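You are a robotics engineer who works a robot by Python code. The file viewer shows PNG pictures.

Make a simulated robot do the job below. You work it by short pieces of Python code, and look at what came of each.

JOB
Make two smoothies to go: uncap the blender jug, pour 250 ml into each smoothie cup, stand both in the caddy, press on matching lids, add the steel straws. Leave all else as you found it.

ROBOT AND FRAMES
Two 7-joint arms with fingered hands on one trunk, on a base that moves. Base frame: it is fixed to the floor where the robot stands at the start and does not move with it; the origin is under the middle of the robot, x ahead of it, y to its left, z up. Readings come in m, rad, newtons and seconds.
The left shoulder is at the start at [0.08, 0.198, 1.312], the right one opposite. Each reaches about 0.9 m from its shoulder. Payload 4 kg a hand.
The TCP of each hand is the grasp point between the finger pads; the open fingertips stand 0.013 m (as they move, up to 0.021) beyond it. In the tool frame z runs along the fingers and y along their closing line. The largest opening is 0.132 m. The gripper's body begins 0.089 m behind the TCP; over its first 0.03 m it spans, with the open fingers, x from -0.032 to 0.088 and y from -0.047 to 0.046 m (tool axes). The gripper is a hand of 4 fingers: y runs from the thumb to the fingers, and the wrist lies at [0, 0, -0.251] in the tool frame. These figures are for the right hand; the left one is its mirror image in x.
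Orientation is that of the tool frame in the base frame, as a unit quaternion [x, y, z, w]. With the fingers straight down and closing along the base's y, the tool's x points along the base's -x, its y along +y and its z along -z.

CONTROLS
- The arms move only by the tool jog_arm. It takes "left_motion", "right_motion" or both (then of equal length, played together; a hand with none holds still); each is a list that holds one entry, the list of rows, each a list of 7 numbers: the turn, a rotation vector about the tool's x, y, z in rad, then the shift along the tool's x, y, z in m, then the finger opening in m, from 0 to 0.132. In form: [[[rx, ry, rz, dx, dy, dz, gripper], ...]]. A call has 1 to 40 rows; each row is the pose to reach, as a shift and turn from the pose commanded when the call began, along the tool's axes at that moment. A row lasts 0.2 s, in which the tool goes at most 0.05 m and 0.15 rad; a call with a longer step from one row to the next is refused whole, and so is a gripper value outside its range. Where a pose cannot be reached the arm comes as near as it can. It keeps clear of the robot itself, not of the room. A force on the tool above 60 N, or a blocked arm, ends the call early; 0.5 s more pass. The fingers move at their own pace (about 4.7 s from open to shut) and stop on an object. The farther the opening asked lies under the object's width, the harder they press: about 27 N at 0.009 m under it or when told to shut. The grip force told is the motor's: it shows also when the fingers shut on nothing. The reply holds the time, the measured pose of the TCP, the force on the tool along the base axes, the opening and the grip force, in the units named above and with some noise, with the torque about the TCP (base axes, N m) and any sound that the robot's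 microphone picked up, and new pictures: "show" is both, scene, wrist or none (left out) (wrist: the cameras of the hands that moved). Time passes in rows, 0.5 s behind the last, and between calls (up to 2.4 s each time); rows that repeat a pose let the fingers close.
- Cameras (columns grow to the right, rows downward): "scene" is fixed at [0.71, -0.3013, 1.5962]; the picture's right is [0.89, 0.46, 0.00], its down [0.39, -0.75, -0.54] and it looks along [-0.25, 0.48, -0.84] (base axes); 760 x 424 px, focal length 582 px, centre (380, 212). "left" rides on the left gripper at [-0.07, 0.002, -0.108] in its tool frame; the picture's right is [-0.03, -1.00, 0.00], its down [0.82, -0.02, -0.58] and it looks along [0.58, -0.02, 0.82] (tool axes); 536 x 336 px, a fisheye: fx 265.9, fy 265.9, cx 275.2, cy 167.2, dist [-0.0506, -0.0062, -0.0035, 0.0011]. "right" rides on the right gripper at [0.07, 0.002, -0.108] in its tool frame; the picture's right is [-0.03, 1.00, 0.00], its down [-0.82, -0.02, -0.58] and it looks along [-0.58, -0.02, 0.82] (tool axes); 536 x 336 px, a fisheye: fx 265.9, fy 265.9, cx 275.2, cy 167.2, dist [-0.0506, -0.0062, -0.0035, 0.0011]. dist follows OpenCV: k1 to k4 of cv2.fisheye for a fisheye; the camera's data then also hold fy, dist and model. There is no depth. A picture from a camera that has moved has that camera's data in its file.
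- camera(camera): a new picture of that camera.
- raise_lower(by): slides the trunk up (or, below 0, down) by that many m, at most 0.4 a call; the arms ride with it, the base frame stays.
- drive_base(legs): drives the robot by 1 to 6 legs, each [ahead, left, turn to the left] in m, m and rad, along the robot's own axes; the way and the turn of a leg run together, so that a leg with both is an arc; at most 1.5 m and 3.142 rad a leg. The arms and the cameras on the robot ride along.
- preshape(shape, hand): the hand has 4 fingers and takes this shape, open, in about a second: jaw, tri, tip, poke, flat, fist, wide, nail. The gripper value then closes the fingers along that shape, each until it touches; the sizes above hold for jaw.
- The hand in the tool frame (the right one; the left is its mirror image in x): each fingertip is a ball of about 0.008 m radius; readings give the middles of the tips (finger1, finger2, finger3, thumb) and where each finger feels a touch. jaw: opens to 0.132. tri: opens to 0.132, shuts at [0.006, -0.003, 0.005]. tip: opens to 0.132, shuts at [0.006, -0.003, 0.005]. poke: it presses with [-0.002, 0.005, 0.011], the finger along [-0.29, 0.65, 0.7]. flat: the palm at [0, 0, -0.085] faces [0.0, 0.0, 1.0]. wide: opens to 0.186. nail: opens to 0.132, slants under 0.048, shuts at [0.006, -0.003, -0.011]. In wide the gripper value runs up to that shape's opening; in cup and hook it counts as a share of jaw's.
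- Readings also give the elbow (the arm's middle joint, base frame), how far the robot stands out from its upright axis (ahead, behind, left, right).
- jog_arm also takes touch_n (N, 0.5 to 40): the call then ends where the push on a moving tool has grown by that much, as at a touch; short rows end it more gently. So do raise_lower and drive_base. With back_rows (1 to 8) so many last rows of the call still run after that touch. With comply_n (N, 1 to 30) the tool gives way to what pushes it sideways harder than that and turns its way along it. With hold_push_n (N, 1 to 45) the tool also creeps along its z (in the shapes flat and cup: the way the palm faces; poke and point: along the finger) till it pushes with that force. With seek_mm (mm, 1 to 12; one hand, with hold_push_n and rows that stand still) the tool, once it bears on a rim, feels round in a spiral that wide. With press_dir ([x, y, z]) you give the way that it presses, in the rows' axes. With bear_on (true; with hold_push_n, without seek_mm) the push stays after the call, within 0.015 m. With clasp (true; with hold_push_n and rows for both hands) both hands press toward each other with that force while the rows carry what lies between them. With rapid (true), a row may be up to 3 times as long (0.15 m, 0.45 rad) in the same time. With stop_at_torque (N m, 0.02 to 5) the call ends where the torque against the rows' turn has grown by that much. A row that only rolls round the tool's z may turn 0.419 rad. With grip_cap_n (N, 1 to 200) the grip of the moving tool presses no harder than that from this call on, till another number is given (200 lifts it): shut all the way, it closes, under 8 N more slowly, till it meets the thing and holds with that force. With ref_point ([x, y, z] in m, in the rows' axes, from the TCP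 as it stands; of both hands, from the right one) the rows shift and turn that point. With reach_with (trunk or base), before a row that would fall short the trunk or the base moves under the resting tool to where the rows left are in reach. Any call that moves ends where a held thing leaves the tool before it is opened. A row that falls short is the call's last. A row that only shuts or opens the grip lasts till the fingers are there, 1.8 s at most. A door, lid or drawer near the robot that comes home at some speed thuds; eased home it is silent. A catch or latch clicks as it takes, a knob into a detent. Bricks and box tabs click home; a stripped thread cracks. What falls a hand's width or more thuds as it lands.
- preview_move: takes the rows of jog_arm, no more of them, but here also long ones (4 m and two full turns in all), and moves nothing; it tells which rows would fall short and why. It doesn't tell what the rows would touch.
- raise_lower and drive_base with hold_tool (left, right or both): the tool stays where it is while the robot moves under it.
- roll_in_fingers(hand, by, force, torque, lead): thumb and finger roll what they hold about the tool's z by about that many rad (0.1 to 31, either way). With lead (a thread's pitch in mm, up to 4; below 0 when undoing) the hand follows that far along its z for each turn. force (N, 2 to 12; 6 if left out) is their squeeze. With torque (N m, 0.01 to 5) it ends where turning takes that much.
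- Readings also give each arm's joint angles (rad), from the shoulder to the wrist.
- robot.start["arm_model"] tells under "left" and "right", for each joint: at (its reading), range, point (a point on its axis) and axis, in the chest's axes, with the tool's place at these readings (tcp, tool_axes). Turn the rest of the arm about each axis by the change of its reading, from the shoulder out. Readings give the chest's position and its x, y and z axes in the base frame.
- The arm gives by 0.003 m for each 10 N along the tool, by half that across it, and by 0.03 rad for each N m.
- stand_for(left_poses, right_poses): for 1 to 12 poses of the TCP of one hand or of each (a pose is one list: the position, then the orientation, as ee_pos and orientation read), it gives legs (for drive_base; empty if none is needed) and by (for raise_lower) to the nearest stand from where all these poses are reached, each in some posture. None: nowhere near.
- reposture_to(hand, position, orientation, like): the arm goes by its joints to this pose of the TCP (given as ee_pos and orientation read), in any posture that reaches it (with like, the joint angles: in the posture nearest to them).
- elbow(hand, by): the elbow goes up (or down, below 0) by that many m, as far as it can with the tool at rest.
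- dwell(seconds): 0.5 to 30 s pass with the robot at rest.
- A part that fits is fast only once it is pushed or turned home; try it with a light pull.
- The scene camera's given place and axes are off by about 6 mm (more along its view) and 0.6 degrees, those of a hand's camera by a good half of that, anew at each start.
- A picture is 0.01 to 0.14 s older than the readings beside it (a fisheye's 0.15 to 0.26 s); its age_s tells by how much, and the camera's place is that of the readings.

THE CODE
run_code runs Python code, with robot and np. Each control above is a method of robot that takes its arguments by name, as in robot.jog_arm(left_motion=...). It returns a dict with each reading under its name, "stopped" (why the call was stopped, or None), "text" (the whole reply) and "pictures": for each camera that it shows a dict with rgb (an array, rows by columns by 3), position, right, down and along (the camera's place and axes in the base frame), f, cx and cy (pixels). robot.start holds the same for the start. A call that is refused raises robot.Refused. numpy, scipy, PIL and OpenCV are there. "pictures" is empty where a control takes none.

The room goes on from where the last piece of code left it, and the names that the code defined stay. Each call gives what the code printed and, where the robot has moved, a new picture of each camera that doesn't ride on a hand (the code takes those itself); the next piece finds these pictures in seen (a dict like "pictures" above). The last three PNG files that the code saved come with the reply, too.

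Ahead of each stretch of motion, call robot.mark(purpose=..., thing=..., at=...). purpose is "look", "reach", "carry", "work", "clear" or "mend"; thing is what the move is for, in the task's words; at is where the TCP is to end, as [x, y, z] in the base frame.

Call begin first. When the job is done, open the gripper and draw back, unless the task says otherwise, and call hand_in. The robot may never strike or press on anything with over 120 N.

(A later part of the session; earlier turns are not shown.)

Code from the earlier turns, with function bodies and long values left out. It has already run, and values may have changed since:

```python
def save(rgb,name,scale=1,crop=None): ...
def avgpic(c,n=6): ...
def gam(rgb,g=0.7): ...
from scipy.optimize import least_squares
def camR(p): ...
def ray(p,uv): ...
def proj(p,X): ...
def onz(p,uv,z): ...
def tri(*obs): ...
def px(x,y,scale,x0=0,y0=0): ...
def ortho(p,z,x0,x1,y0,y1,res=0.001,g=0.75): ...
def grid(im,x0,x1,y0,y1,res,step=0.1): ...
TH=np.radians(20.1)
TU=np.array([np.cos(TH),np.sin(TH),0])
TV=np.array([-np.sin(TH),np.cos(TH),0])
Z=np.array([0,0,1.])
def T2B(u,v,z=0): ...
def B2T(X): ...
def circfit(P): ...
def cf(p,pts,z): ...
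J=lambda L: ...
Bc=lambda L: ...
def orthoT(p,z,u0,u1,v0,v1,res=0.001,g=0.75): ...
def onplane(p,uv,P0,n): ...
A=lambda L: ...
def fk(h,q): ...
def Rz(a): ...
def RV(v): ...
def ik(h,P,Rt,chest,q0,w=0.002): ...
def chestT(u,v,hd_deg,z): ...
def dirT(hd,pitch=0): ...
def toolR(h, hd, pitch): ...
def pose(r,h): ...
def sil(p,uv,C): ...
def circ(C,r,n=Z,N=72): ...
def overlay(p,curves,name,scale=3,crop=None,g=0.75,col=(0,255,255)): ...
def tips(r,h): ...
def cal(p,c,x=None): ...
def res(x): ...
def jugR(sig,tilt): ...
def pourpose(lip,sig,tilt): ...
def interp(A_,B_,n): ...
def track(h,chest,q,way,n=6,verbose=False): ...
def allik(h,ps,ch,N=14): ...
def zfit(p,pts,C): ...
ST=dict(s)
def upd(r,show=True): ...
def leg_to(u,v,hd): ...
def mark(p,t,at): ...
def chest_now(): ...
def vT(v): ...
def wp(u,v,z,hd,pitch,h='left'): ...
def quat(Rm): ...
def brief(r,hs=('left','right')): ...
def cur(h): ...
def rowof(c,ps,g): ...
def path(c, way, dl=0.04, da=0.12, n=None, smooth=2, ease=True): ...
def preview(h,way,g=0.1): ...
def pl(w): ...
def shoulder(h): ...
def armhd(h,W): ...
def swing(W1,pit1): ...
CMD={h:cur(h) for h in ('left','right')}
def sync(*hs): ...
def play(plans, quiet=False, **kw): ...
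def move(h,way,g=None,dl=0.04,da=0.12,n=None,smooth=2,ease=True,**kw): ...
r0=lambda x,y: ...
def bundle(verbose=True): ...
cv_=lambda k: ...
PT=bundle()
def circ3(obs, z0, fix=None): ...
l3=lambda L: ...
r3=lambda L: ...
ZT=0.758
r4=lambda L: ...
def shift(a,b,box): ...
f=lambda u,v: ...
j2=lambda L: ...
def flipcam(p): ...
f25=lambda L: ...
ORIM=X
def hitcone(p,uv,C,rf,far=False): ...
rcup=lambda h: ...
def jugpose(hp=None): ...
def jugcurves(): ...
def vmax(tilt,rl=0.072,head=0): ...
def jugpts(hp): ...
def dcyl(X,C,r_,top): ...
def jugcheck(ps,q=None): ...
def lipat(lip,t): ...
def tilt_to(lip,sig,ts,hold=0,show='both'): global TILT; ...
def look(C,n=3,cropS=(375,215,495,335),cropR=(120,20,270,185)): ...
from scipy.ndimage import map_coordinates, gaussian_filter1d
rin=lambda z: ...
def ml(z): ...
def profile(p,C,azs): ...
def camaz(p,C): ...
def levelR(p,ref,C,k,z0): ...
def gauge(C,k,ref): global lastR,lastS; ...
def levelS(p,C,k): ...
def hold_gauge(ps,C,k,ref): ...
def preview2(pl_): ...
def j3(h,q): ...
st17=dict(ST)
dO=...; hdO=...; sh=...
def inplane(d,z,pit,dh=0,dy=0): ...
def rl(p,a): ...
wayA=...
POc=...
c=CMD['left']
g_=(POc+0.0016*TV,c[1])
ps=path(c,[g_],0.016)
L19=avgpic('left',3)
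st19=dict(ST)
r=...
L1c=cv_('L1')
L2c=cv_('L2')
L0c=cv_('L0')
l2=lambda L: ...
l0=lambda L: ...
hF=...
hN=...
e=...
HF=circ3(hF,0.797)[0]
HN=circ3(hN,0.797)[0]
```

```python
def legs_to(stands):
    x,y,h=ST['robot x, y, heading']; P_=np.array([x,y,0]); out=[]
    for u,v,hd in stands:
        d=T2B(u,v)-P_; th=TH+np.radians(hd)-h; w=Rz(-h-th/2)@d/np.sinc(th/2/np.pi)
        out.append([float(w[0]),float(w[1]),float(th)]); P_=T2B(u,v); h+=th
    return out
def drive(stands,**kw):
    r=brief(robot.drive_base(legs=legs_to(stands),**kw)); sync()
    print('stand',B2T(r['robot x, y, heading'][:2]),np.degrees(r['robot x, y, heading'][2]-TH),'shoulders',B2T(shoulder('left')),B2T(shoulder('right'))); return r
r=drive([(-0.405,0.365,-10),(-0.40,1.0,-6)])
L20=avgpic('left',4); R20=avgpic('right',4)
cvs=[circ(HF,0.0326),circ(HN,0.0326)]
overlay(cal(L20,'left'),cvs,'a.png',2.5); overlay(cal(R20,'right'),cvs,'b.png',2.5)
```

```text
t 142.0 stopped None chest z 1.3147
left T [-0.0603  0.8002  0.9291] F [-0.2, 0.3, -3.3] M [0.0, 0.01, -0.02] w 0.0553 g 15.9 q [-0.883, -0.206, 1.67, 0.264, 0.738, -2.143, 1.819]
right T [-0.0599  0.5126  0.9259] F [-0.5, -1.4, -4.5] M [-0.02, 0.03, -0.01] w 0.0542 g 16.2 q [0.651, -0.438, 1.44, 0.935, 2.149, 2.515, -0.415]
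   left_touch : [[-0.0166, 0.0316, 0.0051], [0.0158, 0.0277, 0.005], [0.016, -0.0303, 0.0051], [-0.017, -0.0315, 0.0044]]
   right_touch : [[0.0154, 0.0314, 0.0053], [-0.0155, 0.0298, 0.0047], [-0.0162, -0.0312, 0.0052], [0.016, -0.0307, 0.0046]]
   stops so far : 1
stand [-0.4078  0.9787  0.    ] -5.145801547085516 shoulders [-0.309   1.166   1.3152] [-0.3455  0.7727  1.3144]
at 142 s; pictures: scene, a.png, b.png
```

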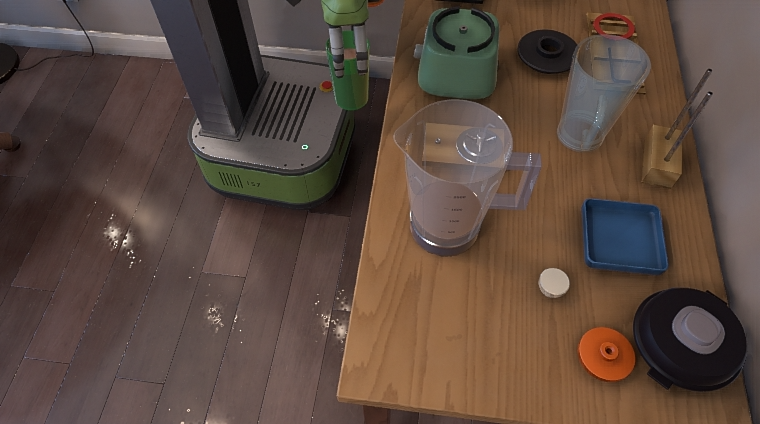

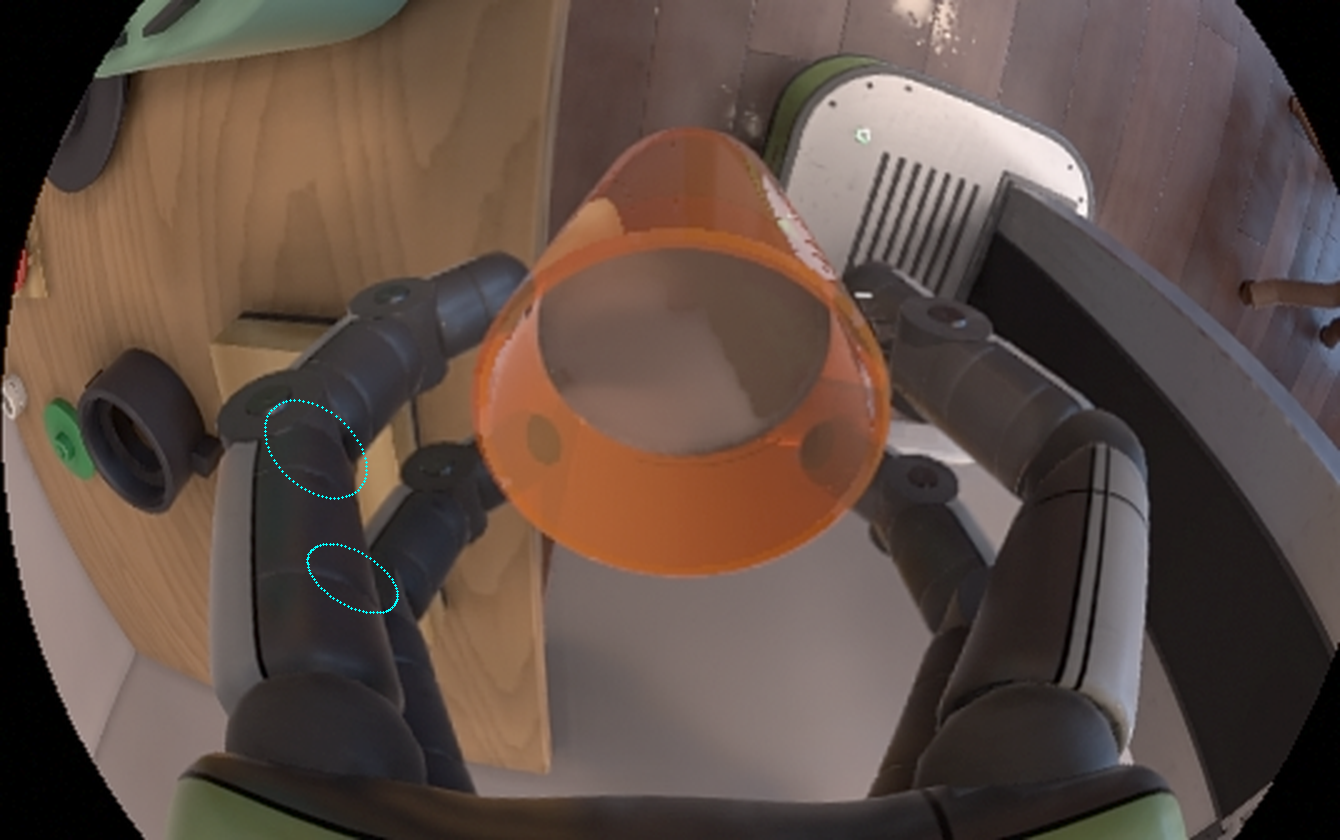

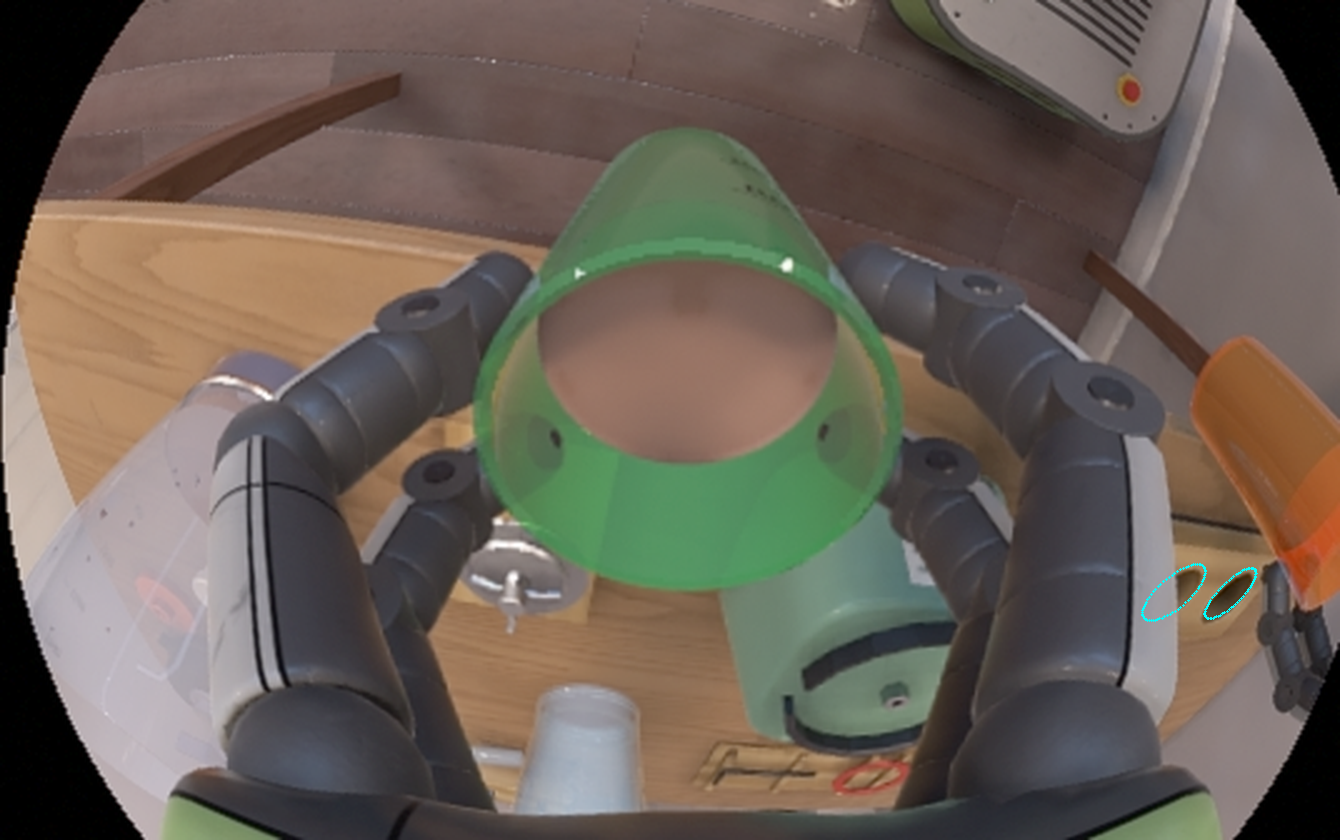

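```python
def bodygap(h,q):
    # rough gap between the upper arm's housing and the column, zero at the pose where it touched
    p=j3(h,q); out=[]
    for cx,cy in [(-0.07,0.10),(-0.06,0.12),(-0.075,0.135)]:
        f=lambda p,a:((np.array([cx,cy])-p)@[-np.cos(a),-np.sin(a)],(np.array([cx,cy])-p)@[np.sin(a),-np.cos(a)])
        b0,_=f(np.array([-0.0003,0.1186]),0.791); b,l=f(p,q[0])
        out.append(max(b-b0,l-0.06))
    return min(out)
def sim(h,ps,ch=None,q=None,every=2):
    q=np.array(ST[h+'_joint angles']) if q is None else q; ch=ch or chest_now(); worst=1; em=0
    for i,p in enumerate(ps):
        q,e,pts=ik(h,*p,ch,q,0.01); g=bodygap(h,q); worst=min(worst,g); em=max(em,e)
        if every and (i%every==0 or i==len(ps)-1): print(h[0],B2T(p[0]).round(3),q.round(2),'e %.3f gap %.3f'%(e,g),'elbow',B2T(pts[3]).round(2))
    return q,worst,em
def level(Rm,zt=-Z):
    a=np.cross(Rm[:,2],zt); return RV(a)@Rm
cL=CMD['left']; RL=Rz(np.radians(12))@level(cL[1])
psL=path(cL,[(np.r_[HF[:2],0.922],RL)],0.028); psL=path(cL,[psL[0]],n=2,ease=False)+psL[1:]
sim('left',psL,every=4)
cR=CMD['right']; RR=level(cR[1]); print(vT(RR[:,0]))
wayR=[(T2B(-0.016,0.62,0.92),RR),(T2B(-0.012,0.70,0.92),RR),(T2B(0.012,0.79,0.924),RR),(np.r_[HN[:2],0.922],RR)]
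psR=path(cR,wayR,0.028); sim('right',psR)
if preview2({'left':psL}):
    r=play({'left':(psL,None)})
    L21=avgpic('left',6); st21=dict(ST)
    cvs=[circ(HF,0.0326),circ(HN,0.0326)]+[PT[k][None] for k in ('cad1','cad2','cad3','cad4')]
    overlay(cal(L21,'left'),cvs,'a.png',3)
```

```text
l [-0.056  0.805  0.929] [-0.87 -0.22  1.66  0.31  0.75 -2.17  1.82] e 0.000 gap 0.095 elbow [-0.23  1.06  1.16]
l [-0.007  0.873  0.927] [-0.68 -0.34  1.66  0.47  0.8  -2.23  1.73] e 0.000 gap 0.084 elbow [-0.23  1.09  1.15]
l [0.055 0.957 0.925] [-0.43 -0.35  1.63  0.51  0.81 -2.25  1.56] e 0.000 gap 0.060 elbow [-0.21  1.11  1.14]
l [0.116 1.041 0.922] [-0.19 -0.2   1.52  0.48  0.81 -2.24  1.39] e 0.000 gap 0.047 elbow [-0.18  1.13  1.14]
l [0.122 1.049 0.922] [-0.17 -0.18  1.5   0.47  0.8  -2.24  1.38] e 0.000 gap 0.052 elbow [-0.17  1.13  1.14]
[-0.969 -0.245 -0.   ]
r [-0.055  0.525  0.925] [ 0.62 -0.46  1.44  0.96  2.14  2.52 -0.38] e 0.000 gap 0.041 elbow [-0.28  0.72  1.1 ]
r [-0.035  0.574  0.923] [ 0.48 -0.52  1.43  1.03  2.12  2.54 -0.26] e 0.000 gap 0.032 elbow [-0.28  0.73  1.09]
r [-0.018  0.624  0.92 ] [ 0.33 -0.55  1.41  1.09  2.1   2.56 -0.14] e 0.000 gap 0.023 elbow [-0.29  0.75  1.09]
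r [-0.013  0.677  0.92 ] [ 0.19 -0.6   1.41  1.17  2.08  2.6  -0.02] e 0.000 gap 0.009 elbow [-0.3   0.76  1.09]
r [-0.004  0.73   0.921] [ 0.03 -0.59  1.39  1.2   2.05  2.63  0.11] e 0.000 gap 0.014 elbow [-0.3   0.77  1.08]
r [0.011 0.781 0.923] [-0.11 -0.52  1.35  1.17  2.03  2.66  0.23] e 0.000 gap 0.021 elbow [-0.28  0.77  1.08]
r [0.038 0.826 0.924] [-0.23 -0.36  1.26  1.1   2.03  2.66  0.35] e 0.000 gap 0.037 elbow [-0.25  0.79  1.08]
r [0.068 0.87  0.923] [-0.32 -0.17  1.14  1.01  2.05  2.63  0.46] e 0.000 gap 0.057 elbow [-0.22  0.8   1.08]
r [0.099 0.914 0.922] [-0.4   0.05  0.98  0.93  2.1   2.57  0.59] e 0.000 gap 0.066 elbow [-0.18  0.82  1.09]
r [0.121 0.944 0.922] [-0.44  0.21  0.85  0.87  2.15  2.51  0.69] e 0.000 gap 0.085 elbow [-0.16  0.84  1.1 ]
every row is in reach
t 146.0 stopped None chest z 1.3118
left T [0.1233 1.0479 0.9212] F [-1.0, -0.5, -3.4] M [0.0, -0.01, 0.01] w 0.0553 g 15.8 q [-0.176, -0.188, 1.539, 0.428, 0.787, -2.217, 1.368]
   left_touch : [[-0.0171, 0.0313, 0.0052], [0.0164, 0.0281, 0.0052], [0.0154, -0.0298, 0.0055], [-0.0175, -0.0317, 0.0054]]
   right_touch : [[0.0157, 0.0309, 0.0051], [-0.0159, 0.031, 0.0052], [-0.0158, -0.0314, 0.005], [0.0162, -0.0306, 0.0043]]
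   left joints allow a turn about the tool's z of : [4.887, -1.571]
   stops so far : 1
at 146 s; pictures: scene, a.png
```

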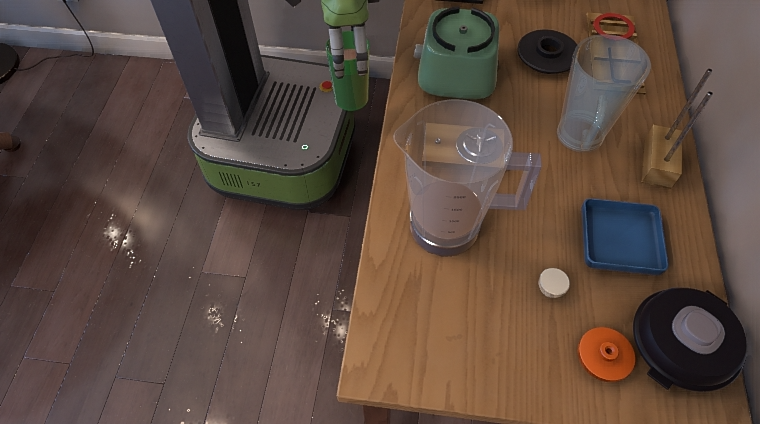

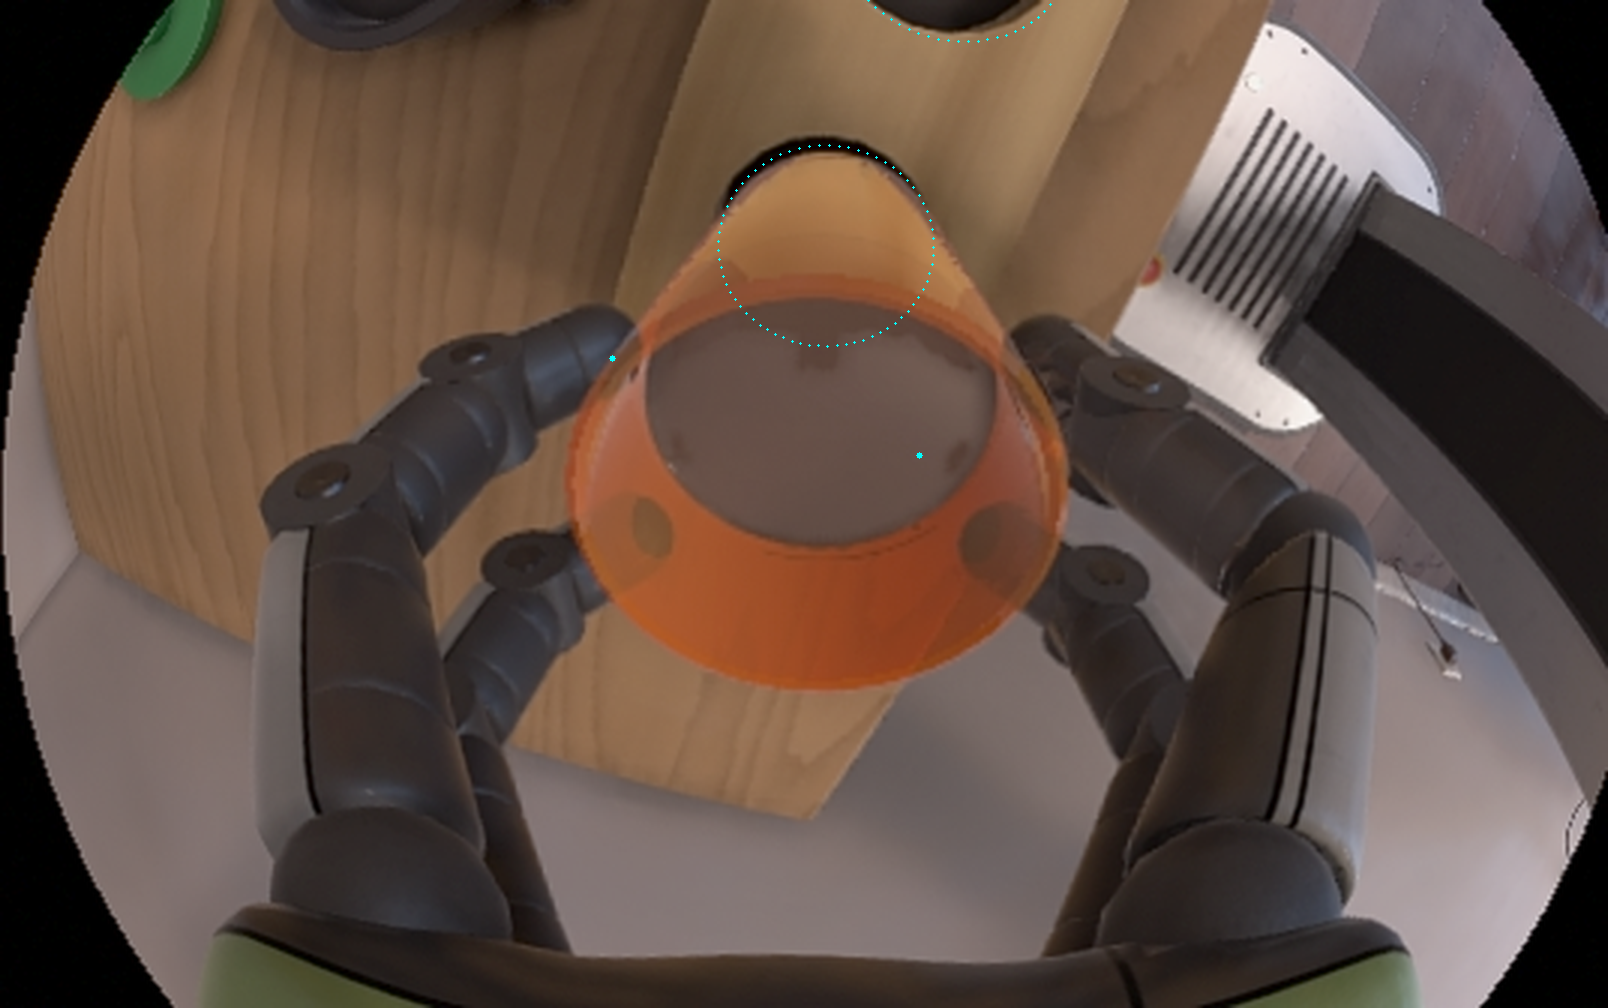

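```python
def samp(p,X):
    uv=proj(p,X); return np.stack([map_coordinates(p['rgb'][:,:,k].astype(float),[uv[:,1],uv[:,0]],order=1) for k in range(3)],1),uv
def edgepts(p,C,r_,azs,w=0.004,feat=None,sign=0,Rb=None):
    # strongest radial edge near a circle; returns pixels
    out=[]; rs=np.linspace(r_-w,r_+w,81)
    for a in azs:
        d=dirT(a) if Rb is None else Rb@dirT(a)
        col,uv=samp(p,C+np.outer(rs,d)); L=np.linalg.norm(uv[-1]-uv[0]); sg=max(0.6*80/L,1)
        if feat is None: g=np.linalg.norm(gaussian_filter1d(col,sg,axis=0,order=1,mode='nearest'),axis=1)
        else: g=sign*gaussian_filter1d(col@np.array(feat,float),sg,order=1,mode='nearest')
        i=np.argmax(g)
        if 2<i<78: out.append(uv[i])
    return out
def fitc(p,pts,z,r_=None):
    Q=np.array([onz(p,q,z) for q in pts])[:,:2]; c0,r0_,_=circfit(Q)
    o=least_squares(lambda x:(np.linalg.norm(Q-x[:2],axis=1)-(r_ or x[2]))/0.0003,np.r_[c0,r0_],loss='cauchy')
    return np.r_[o.x[:2],z],(r_ or o.x[2]),float(np.median(abs(o.fun))*0.0003)
Lc=cal(L21,'left'); c=cur('left'); az=camaz(Lc,HF); print(az)
ph=edgepts(Lc,HF+0.002*dirT(az),0.0326,np.arange(az-55,az+66,5),0.003,[1,1,1],1)
zb=c[0][2]-(st19['left_ee_pos'][2]-ZT-0.001); print('cup foot z',zb)
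pb=edgepts(Lc,np.r_[c[0][:2],zb],0.030,np.arange(az-35,az+46,5),0.004,[1,0,-1],-1)
H_,_,e1=fitc(Lc,ph,0.797,0.0326); Bt,_,e2=fitc(Lc,pb,zb+0.002,0.029)
print('hole',B2T(H_),e1,'foot',B2T(Bt),e2,'tcp',B2T(c[0]),'axis',vT(c[1][:,2]),'axis at pick',vT(pose(st19,'left')[1][:,2]))
pr_=edgepts(Lc,c[0]+0.018*Z,0.0355,np.r_[az+75:az+286:6],0.003)
print('rim',[(B2T(fitc(Lc,pr_,c[0][2]+dz)[0]),fitc(Lc,pr_,c[0][2]+dz)[1:]) for dz in (0.015,0.018)])
overlay(Lc,[np.array([onz(Lc,q,0.8) for q in ph+pb+pr_])],'a.png',5,(175,0,375,240),0.7)
```

```text
-71.8453411404247
cup foot z 0.8102
hole [0.1246 1.047  0.797 ] 0.00012018181029767316 foot [0.1235 1.0453 0.8122] 0.00025515319525630867 tcp [0.1233 1.0479 0.9212] axis [ 0.003 -0.    -1.   ] axis at pick [ 0.006 -0.001 -1.   ]
rim [(array([0.1232, 1.0479, 0.9362]), (np.float64(0.03661151644104835), 0.00013949608058986748)), (array([0.1239, 1.0458, 0.9392]), (np.float64(0.0354169558125462), 0.00013391706442484122))]
at 146 s; pictures: a.png
```

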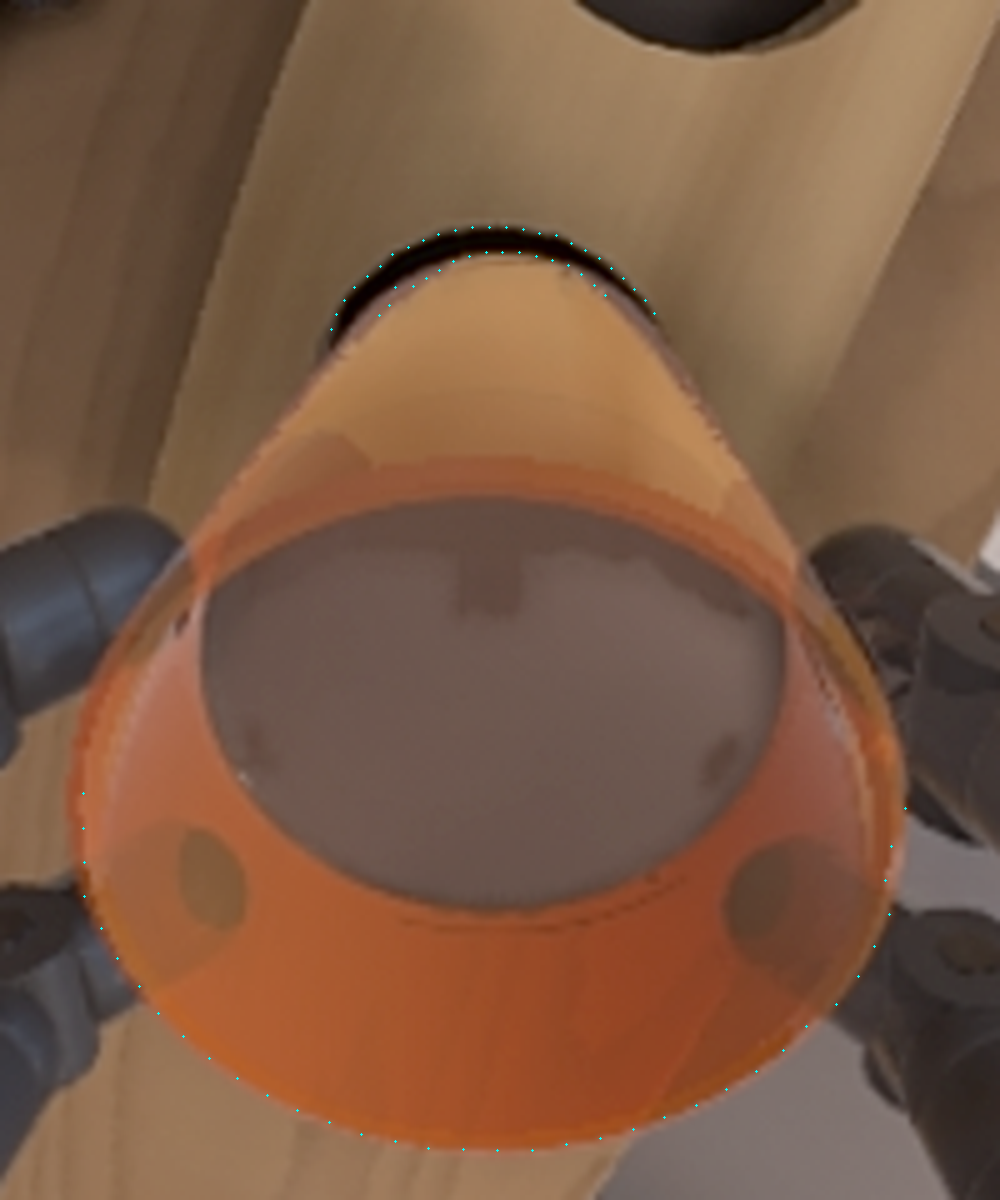

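```python
c=CMD['left']; p0=c[0]+0.001*TU+0.0014*TV
ps=[(np.r_[p0[:2],z],c[1]) for z in list(np.arange(0.918,0.882,-0.005))+[0.879,0.876,0.873,0.870,0.867]]
r=play({'left':(ps,None)},touch_n=3.5)
L22=avgpic('left',4); save(gam(L22['rgb']),'a.png',2.5)
```

```text
t 148.9 stopped stopped in row 12 (left hand): the force on the tool changed by as much as was asked; the commanded pose now lies on the row's line, as far along as the tool got chest z 1.3118
left T [0.124  1.0501 0.8763] F [0.3, -0.3, -2.5] M [-0.06, 0.0, -0.05] w 0.0553 g 16.2 q [-0.171, -0.183, 1.428, 0.454, 0.712, -2.093, 1.29]
   left_touch : [[-0.0172, 0.0312, 0.005], [0.0171, 0.0284, 0.0038], [0.0156, -0.03, 0.0048], [-0.0172, -0.0312, 0.0056]]
   right_touch : [[0.0159, 0.0305, 0.0056], [-0.0161, 0.0301, 0.0041], [-0.0166, -0.0316, 0.0058], [0.0163, -0.031, 0.0046]]
   left joints allow a turn about the tool's z of : [4.712, -1.745]
   stops so far : 1
   stopped in row 12 (left hand) : the force on the tool changed by as much as was asked; the commanded pose now lies on the row's line, as far along as the tool got
at 149 s; pictures: scene, a.png
```

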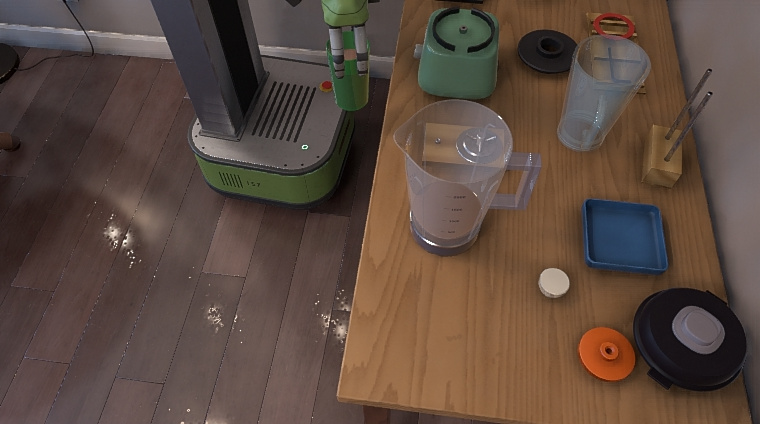

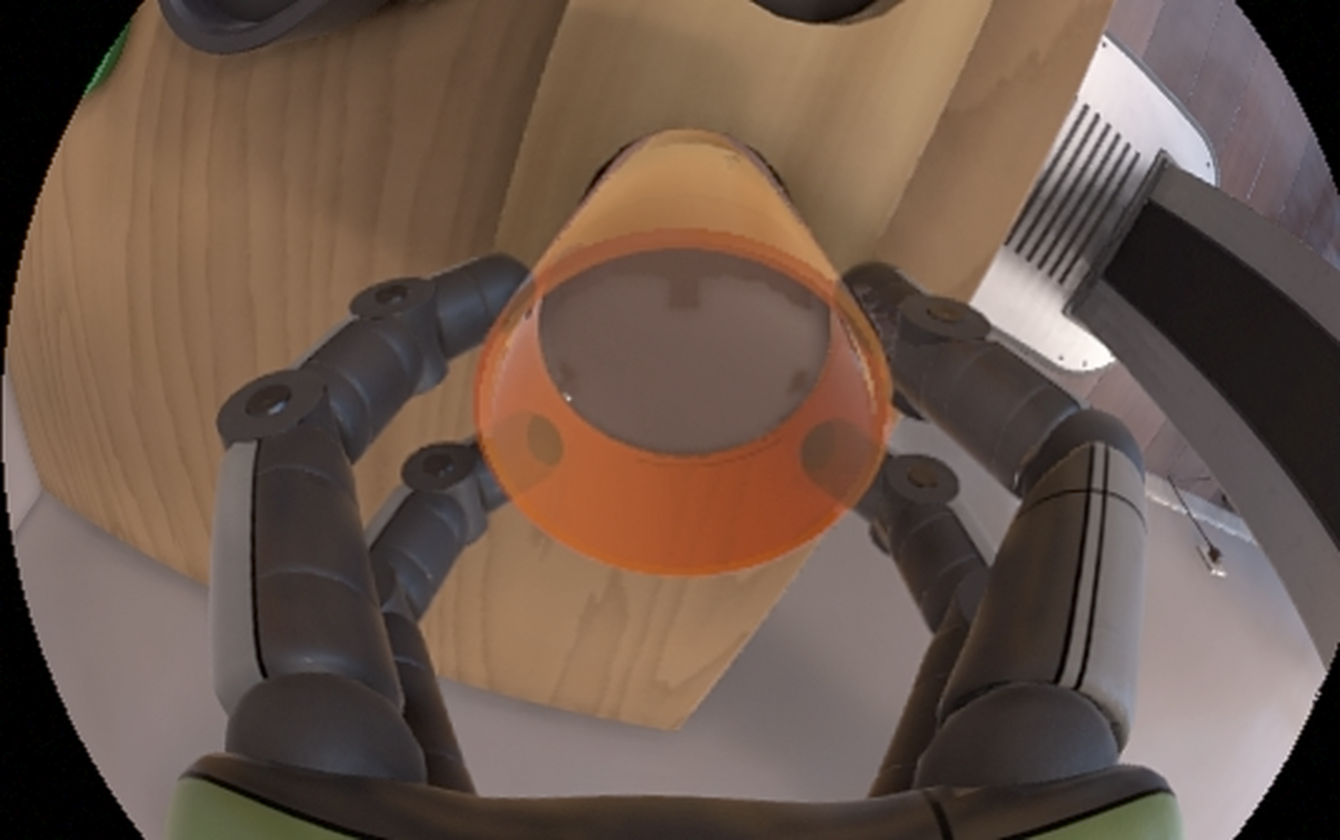

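```python
st22=dict(ST); cL=CMD['left']; cL1=(cL[0]-0.0005*Z,cL[1])
psL=[cL1]*6+path(cL1,[(cL[0]+0.055*Z,cL[1]),(T2B(0.14,1.21,0.96),toolR('left',-35,90))],0.03,0.1)
cR=CMD['right']; RR=toolR('right',205,90)
wayR=[(T2B(-0.012,0.53,0.995),level(cR[1])),(T2B(0.06,0.62,1.012),RR),(T2B(0.10,0.79,1.012),RR),(np.r_[HN[:2],0.935]-0.006*TV,RR),(np.r_[HN[:2],0.918]+0.002*TU-0.001*TV,RR)]
psR=path(cR,wayR,0.026,smooth=3); _,g,e=sim('right',psR,every=3); _,g2,e2=sim('left',psL,every=5)
print(min(dcyl(circ(p[0]-0.108*Z,0.03),T2B(0.131,0.667),0.085,0.88) for p in psR),len(psR),len(psL))
psL+=[psL[-1]]*(len(psR)-len(psL))
if preview2({'left':psL,'right':psR}) and min(g,g2)>0.025 and max(e,e2)<0.02:
    mark('carry','green smoothie cup',np.r_[HN[:2],0.873])
    r=play({'left':(psL,[0.088]*9+[0.105]*(len(psL)-9)),'right':(psR,None)})
    R23=avgpic('right',6); L23=avgpic('left',6); st23=dict(ST)
    cvs=[circ(HF,0.0326),circ(HN,0.0326)]
    overlay(cal(R23,'right'),cvs,'a.png',3); overlay(cal(L23,'left'),cvs,'b.png',2)
```

```text
r [-0.053  0.515  0.936] [ 0.63 -0.44  1.5   0.88  2.13  2.53 -0.41] e 0.000 gap 0.045 elbow [-0.28  0.71  1.11]
r [-0.009  0.539  0.989] [ 0.52 -0.32  1.64  0.69  2.01  2.68 -0.44] e 0.000 gap 0.063 elbow [-0.25  0.71  1.14]
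r [0.038 0.593 1.007] [ 0.35 -0.23  1.65  0.61  1.97  2.73 -0.42] e 0.000 gap 0.073 elbow [-0.22  0.72  1.16]
r [0.07  0.661 1.012] [ 0.17 -0.18  1.62  0.6   1.94  2.76 -0.33] e 0.000 gap 0.071 elbow [-0.21  0.74  1.16]
r [0.087 0.736 1.012] [-0.01 -0.15  1.57  0.62  1.9   2.8  -0.19] e 0.000 gap 0.061 elbow [-0.2   0.76  1.16]
r [0.102 0.809 1.001] [-0.17 -0.06  1.43  0.68  1.9   2.8  -0.03] e 0.000 gap 0.062 elbow [-0.18  0.79  1.14]
r [0.112 0.877 0.967] [-0.31  0.05  1.16  0.81  1.97  2.72  0.19] e 0.000 gap 0.075 elbow [-0.17  0.81  1.12]
r [0.122 0.94  0.928] [-0.44  0.2   0.87  0.88  2.11  2.55  0.45] e 0.000 gap 0.086 elbow [-0.16  0.84  1.1 ]
r [0.123 0.943 0.918] [-0.44  0.22  0.83  0.89  2.14  2.51  0.49] e 0.000 gap 0.087 elbow [-0.16  0.84  1.09]
l [0.124 1.05  0.876] [-0.17 -0.18  1.42  0.45  0.71 -2.09  1.29] e 0.000 gap 0.053 elbow [-0.17  1.13  1.13]
l [0.124 1.05  0.876] [-0.17 -0.18  1.42  0.45  0.71 -2.09  1.29] e 0.000 gap 0.053 elbow [-0.17  1.13  1.13]
l [0.13  1.108 0.942] [-0.04 -0.21  1.63  0.38  0.82 -2.26  1.5 ] e 0.000 gap 0.048 elbow [-0.17  1.15  1.16]
l [0.14 1.21 0.96] [ 0.19 -0.14  1.66  0.3   0.84 -2.29  1.7 ] e 0.000 gap 0.078 elbow [-0.16  1.18  1.17]
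0.019182074680809683 23 16
every row is in reach
t 154.7 stopped None chest z 1.3116
left T [0.1386 1.2104 0.9611] F [-0.6, 0.5, -0.3] M [-0.02, -0.02, -0.01] w 0.1041 g 0.1 q [0.185, -0.141, 1.538, 0.499, 0.929, -2.426, 1.798]
right T [0.1217 0.9436 0.9188] F [-0.8, -0.6, -3.2] M [0.01, 0.06, -0.02] w 0.0542 g 15.8 q [-0.436, 0.152, 1.012, 0.719, 2.231, 2.405, 0.567]
   right_touch : [[0.0153, 0.031, 0.0058], [-0.0168, 0.0298, 0.0049], [-0.0163, -0.0303, 0.0049], [0.0155, -0.0306, 0.0052]]
   left joints allow a turn about the tool's z of : [5.061, -1.222]
   right joints allow a turn about the tool's z of : [2.793, -3.665]
   stops so far : 1
at 155 s; pictures: scene, a.png, b.png
```

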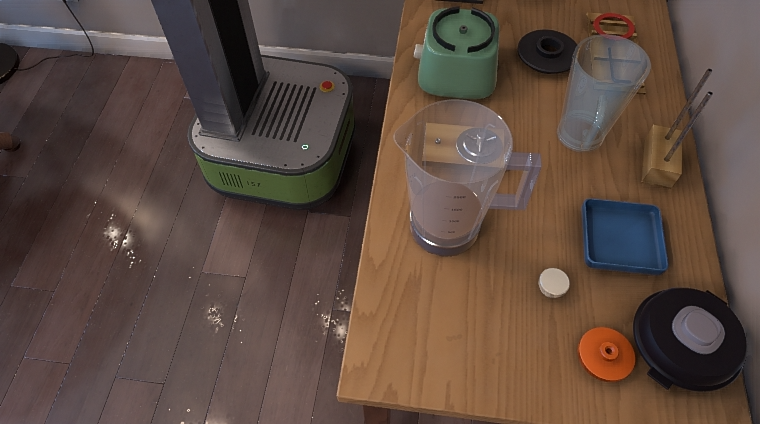

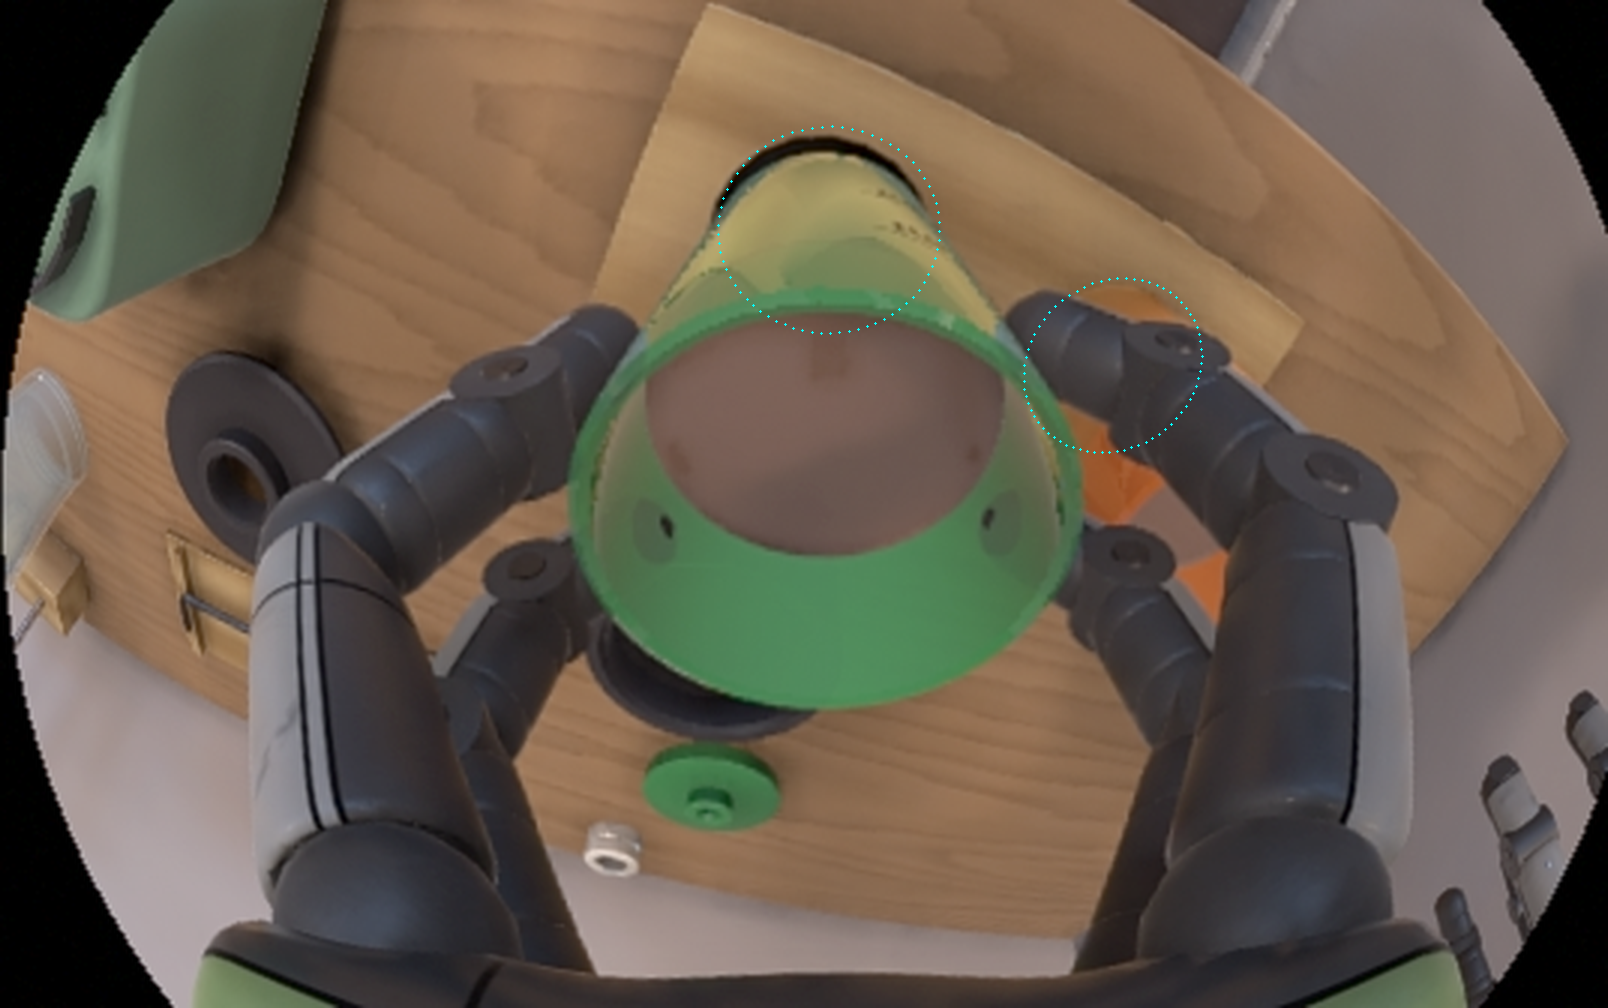

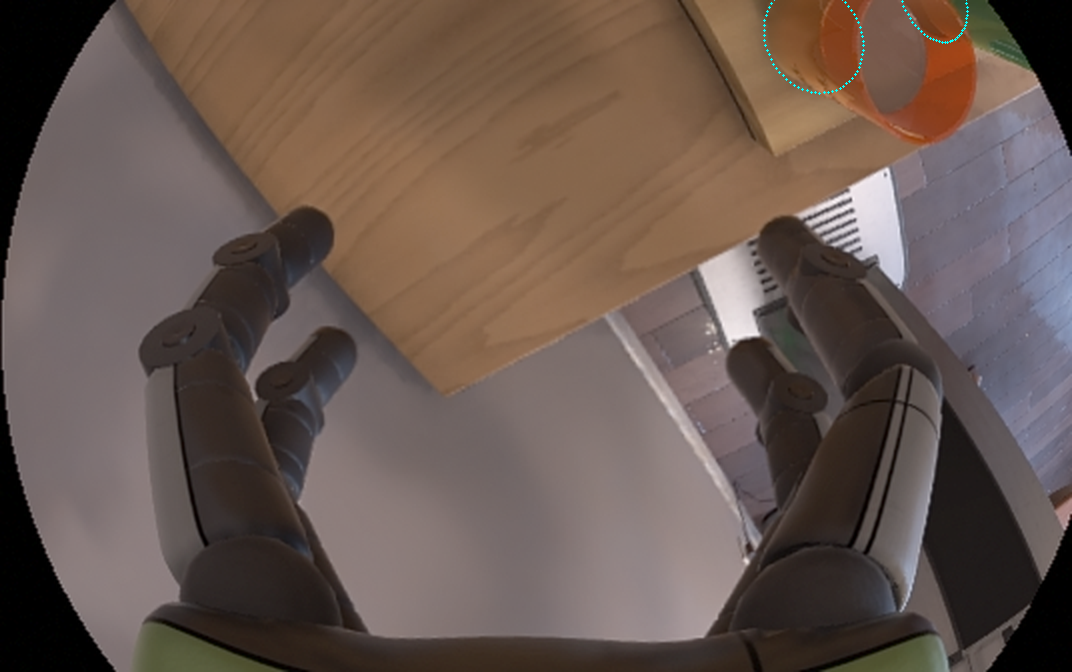

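```python
Rc=cal(R23,'right'); c=cur('right'); az=camaz(Rc,HN)
ph=edgepts(Rc,HN-0.003*dirT(az),0.0326,np.arange(az-55,az+66,5),0.003,[1,1,1],1)
zb=c[0][2]-(st17['right_ee_pos'][2]-ZT-0.001)
pb=edgepts(Rc,np.r_[c[0][:2],zb],0.030,np.arange(az-35,az+46,5),0.004,[0,1,0],-1)
H_,_,e1=fitc(Rc,ph,0.797,0.0326); Bt,_,e2=fitc(Rc,pb,zb+0.002,0.029)
print('hole',B2T(H_),e1,'foot',B2T(Bt),e2,'tcp',B2T(c[0]))
d=(H_-0.5*(Bt+c[0]))*[1,1,0]; print(vT(d))
if np.linalg.norm(d)<0.005:
    c=CMD['right']; p0=c[0]+d
    zz=list(np.arange(0.915,0.879,-0.005))+[0.876,0.873,0.870,0.867,0.864]
    ps=[(np.r_[p0[:2],z],Rz(np.radians(24)*min(1,(i+1)/5))@c[1]) for i,z in enumerate(zz)]
    r=play({'right':(ps,None)},touch_n=3.5)
    R24=avgpic('right',4); st24=dict(ST); save(gam(R24['rgb']),'a.png',2.5)
```

```text
hole [0.1242 0.9429 0.797 ] 0.00014444512999037262 foot [0.1224 0.9431 0.8137] 7.158710313534891e-05 tcp [0.1217 0.9436 0.9188]
[ 0.002 -0.    -0.   ]
t 157.5 stopped stopped in row 12 (right hand): the force on the tool changed by as much as was asked; the commanded pose now lies on the row's line, as far along as the tool got chest z 1.3116
right T [0.1247 0.9435 0.8754] F [-0.1, -0.9, -2.1] M [0.0, 0.05, 0.0] w 0.0542 g 16.1 q [-0.436, 0.159, 0.93, 0.693, 2.344, 2.231, 0.264]
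   right_touch : [[0.0153, 0.0309, 0.0058], [-0.0162, 0.0303, 0.0049], [-0.0162, -0.0311, 0.0055], [0.0162, -0.0309, 0.0056]]
   right joints allow a turn about the tool's z of : [2.967, -3.316]
   stops so far : 1
   stopped in row 12 (right hand) : the force on the tool changed by as much as was asked; the commanded pose now lies on the row's line, as far along as the tool got
at 158 s; pictures: scene, a.png
```

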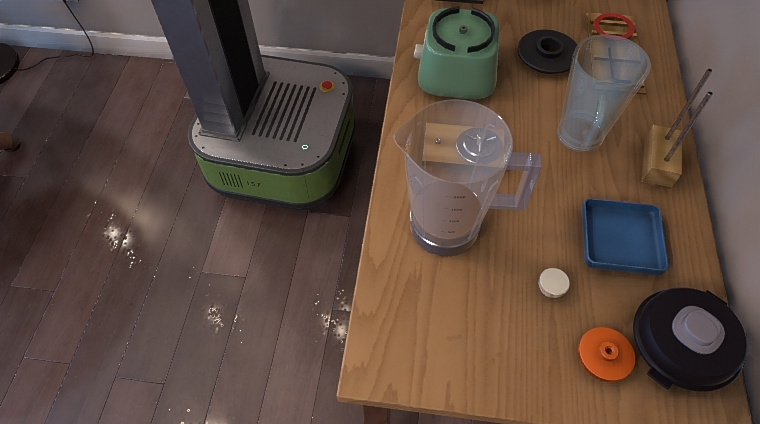

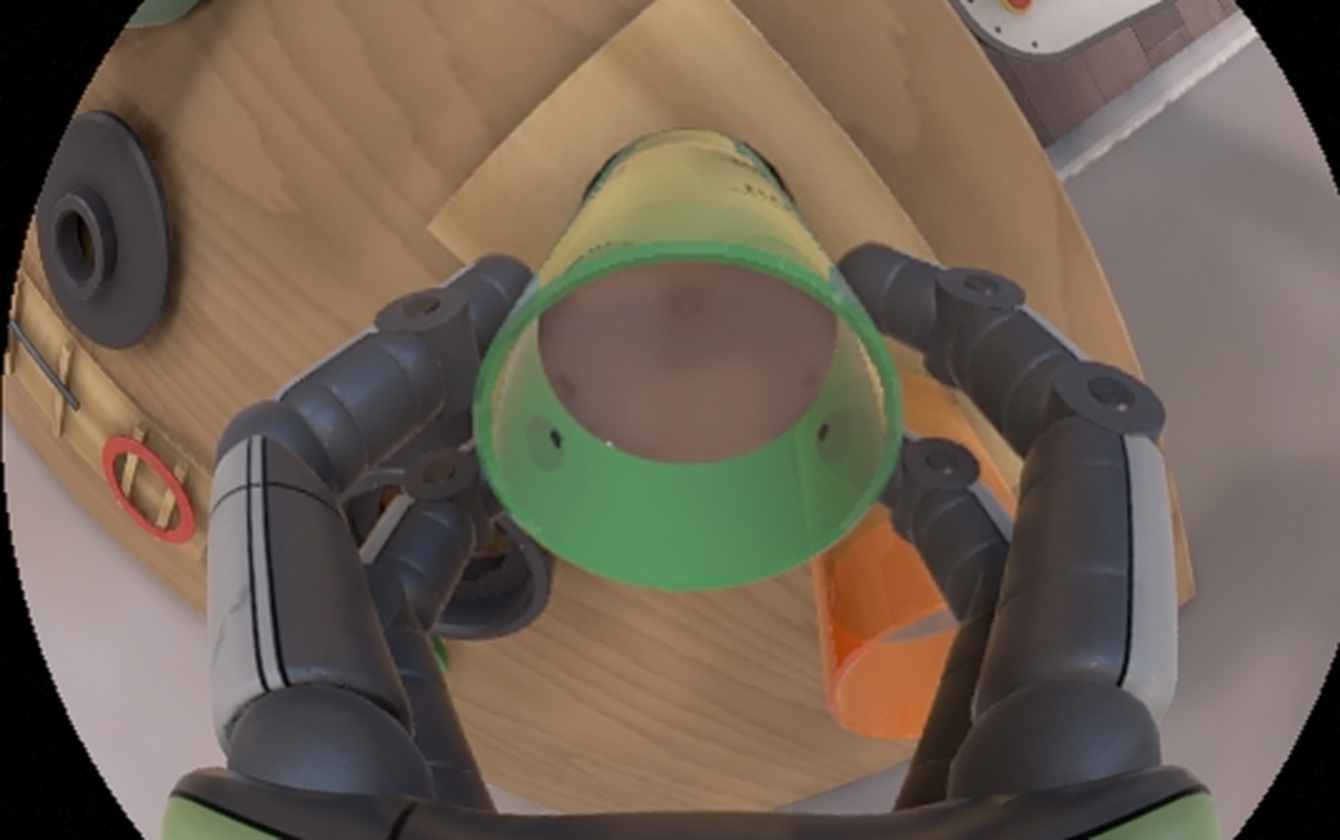

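```python
c=CMD['right']; c1=(c[0]-0.0008*Z,c[1]); up_=(T2B(0.125,0.90,1.02),toolR('right',215,90))
ps=[c1]*5+path(c1,[(c[0]+0.06*Z,c[1]),up_],0.03,0.1)
_,g,e=sim('right',ps,every=0); print(g,e)
mark('clear','green smoothie cup',up_[0])
r=play({'right':(ps,[0.085]*8+[0.105]*(len(ps)-8))})
R25=avgpic('right',6); st25=dict(ST)
Rc=cal(R25,'right'); CG=T2B(0.1247,0.9435,0.893); CO=T2B(0.1245,1.049,0.893)
overlay(Rc,[circ(CG,0.0353),circ(CO,0.0353)],'a.png',3)
GL=tri((cal(R23,'right'),px(709,811,3)),(L2c,px(1243,322,3))); print('green lid',B2T(GL[0]),GL[1]); GL=GL[0]
```

```text
0.07854238710754688 3.667260352774285e-05
t 161.3 stopped None chest z 1.3205
right T [0.1256 0.8994 1.0199] F [-0.5, -0.2, 0.7] M [0.02, 0.02, -0.01] w 0.1037 g 0.0 q [-0.347, 0.143, 1.365, 0.494, 2.032, 2.662, 0.098]
   right joints allow a turn about the tool's z of : [2.967, -3.316]
   stops so far : 1
green lid [0.4424 1.0133 0.7795] [0.0029, 0.0029]
at 161 s; pictures: scene, a.png
```

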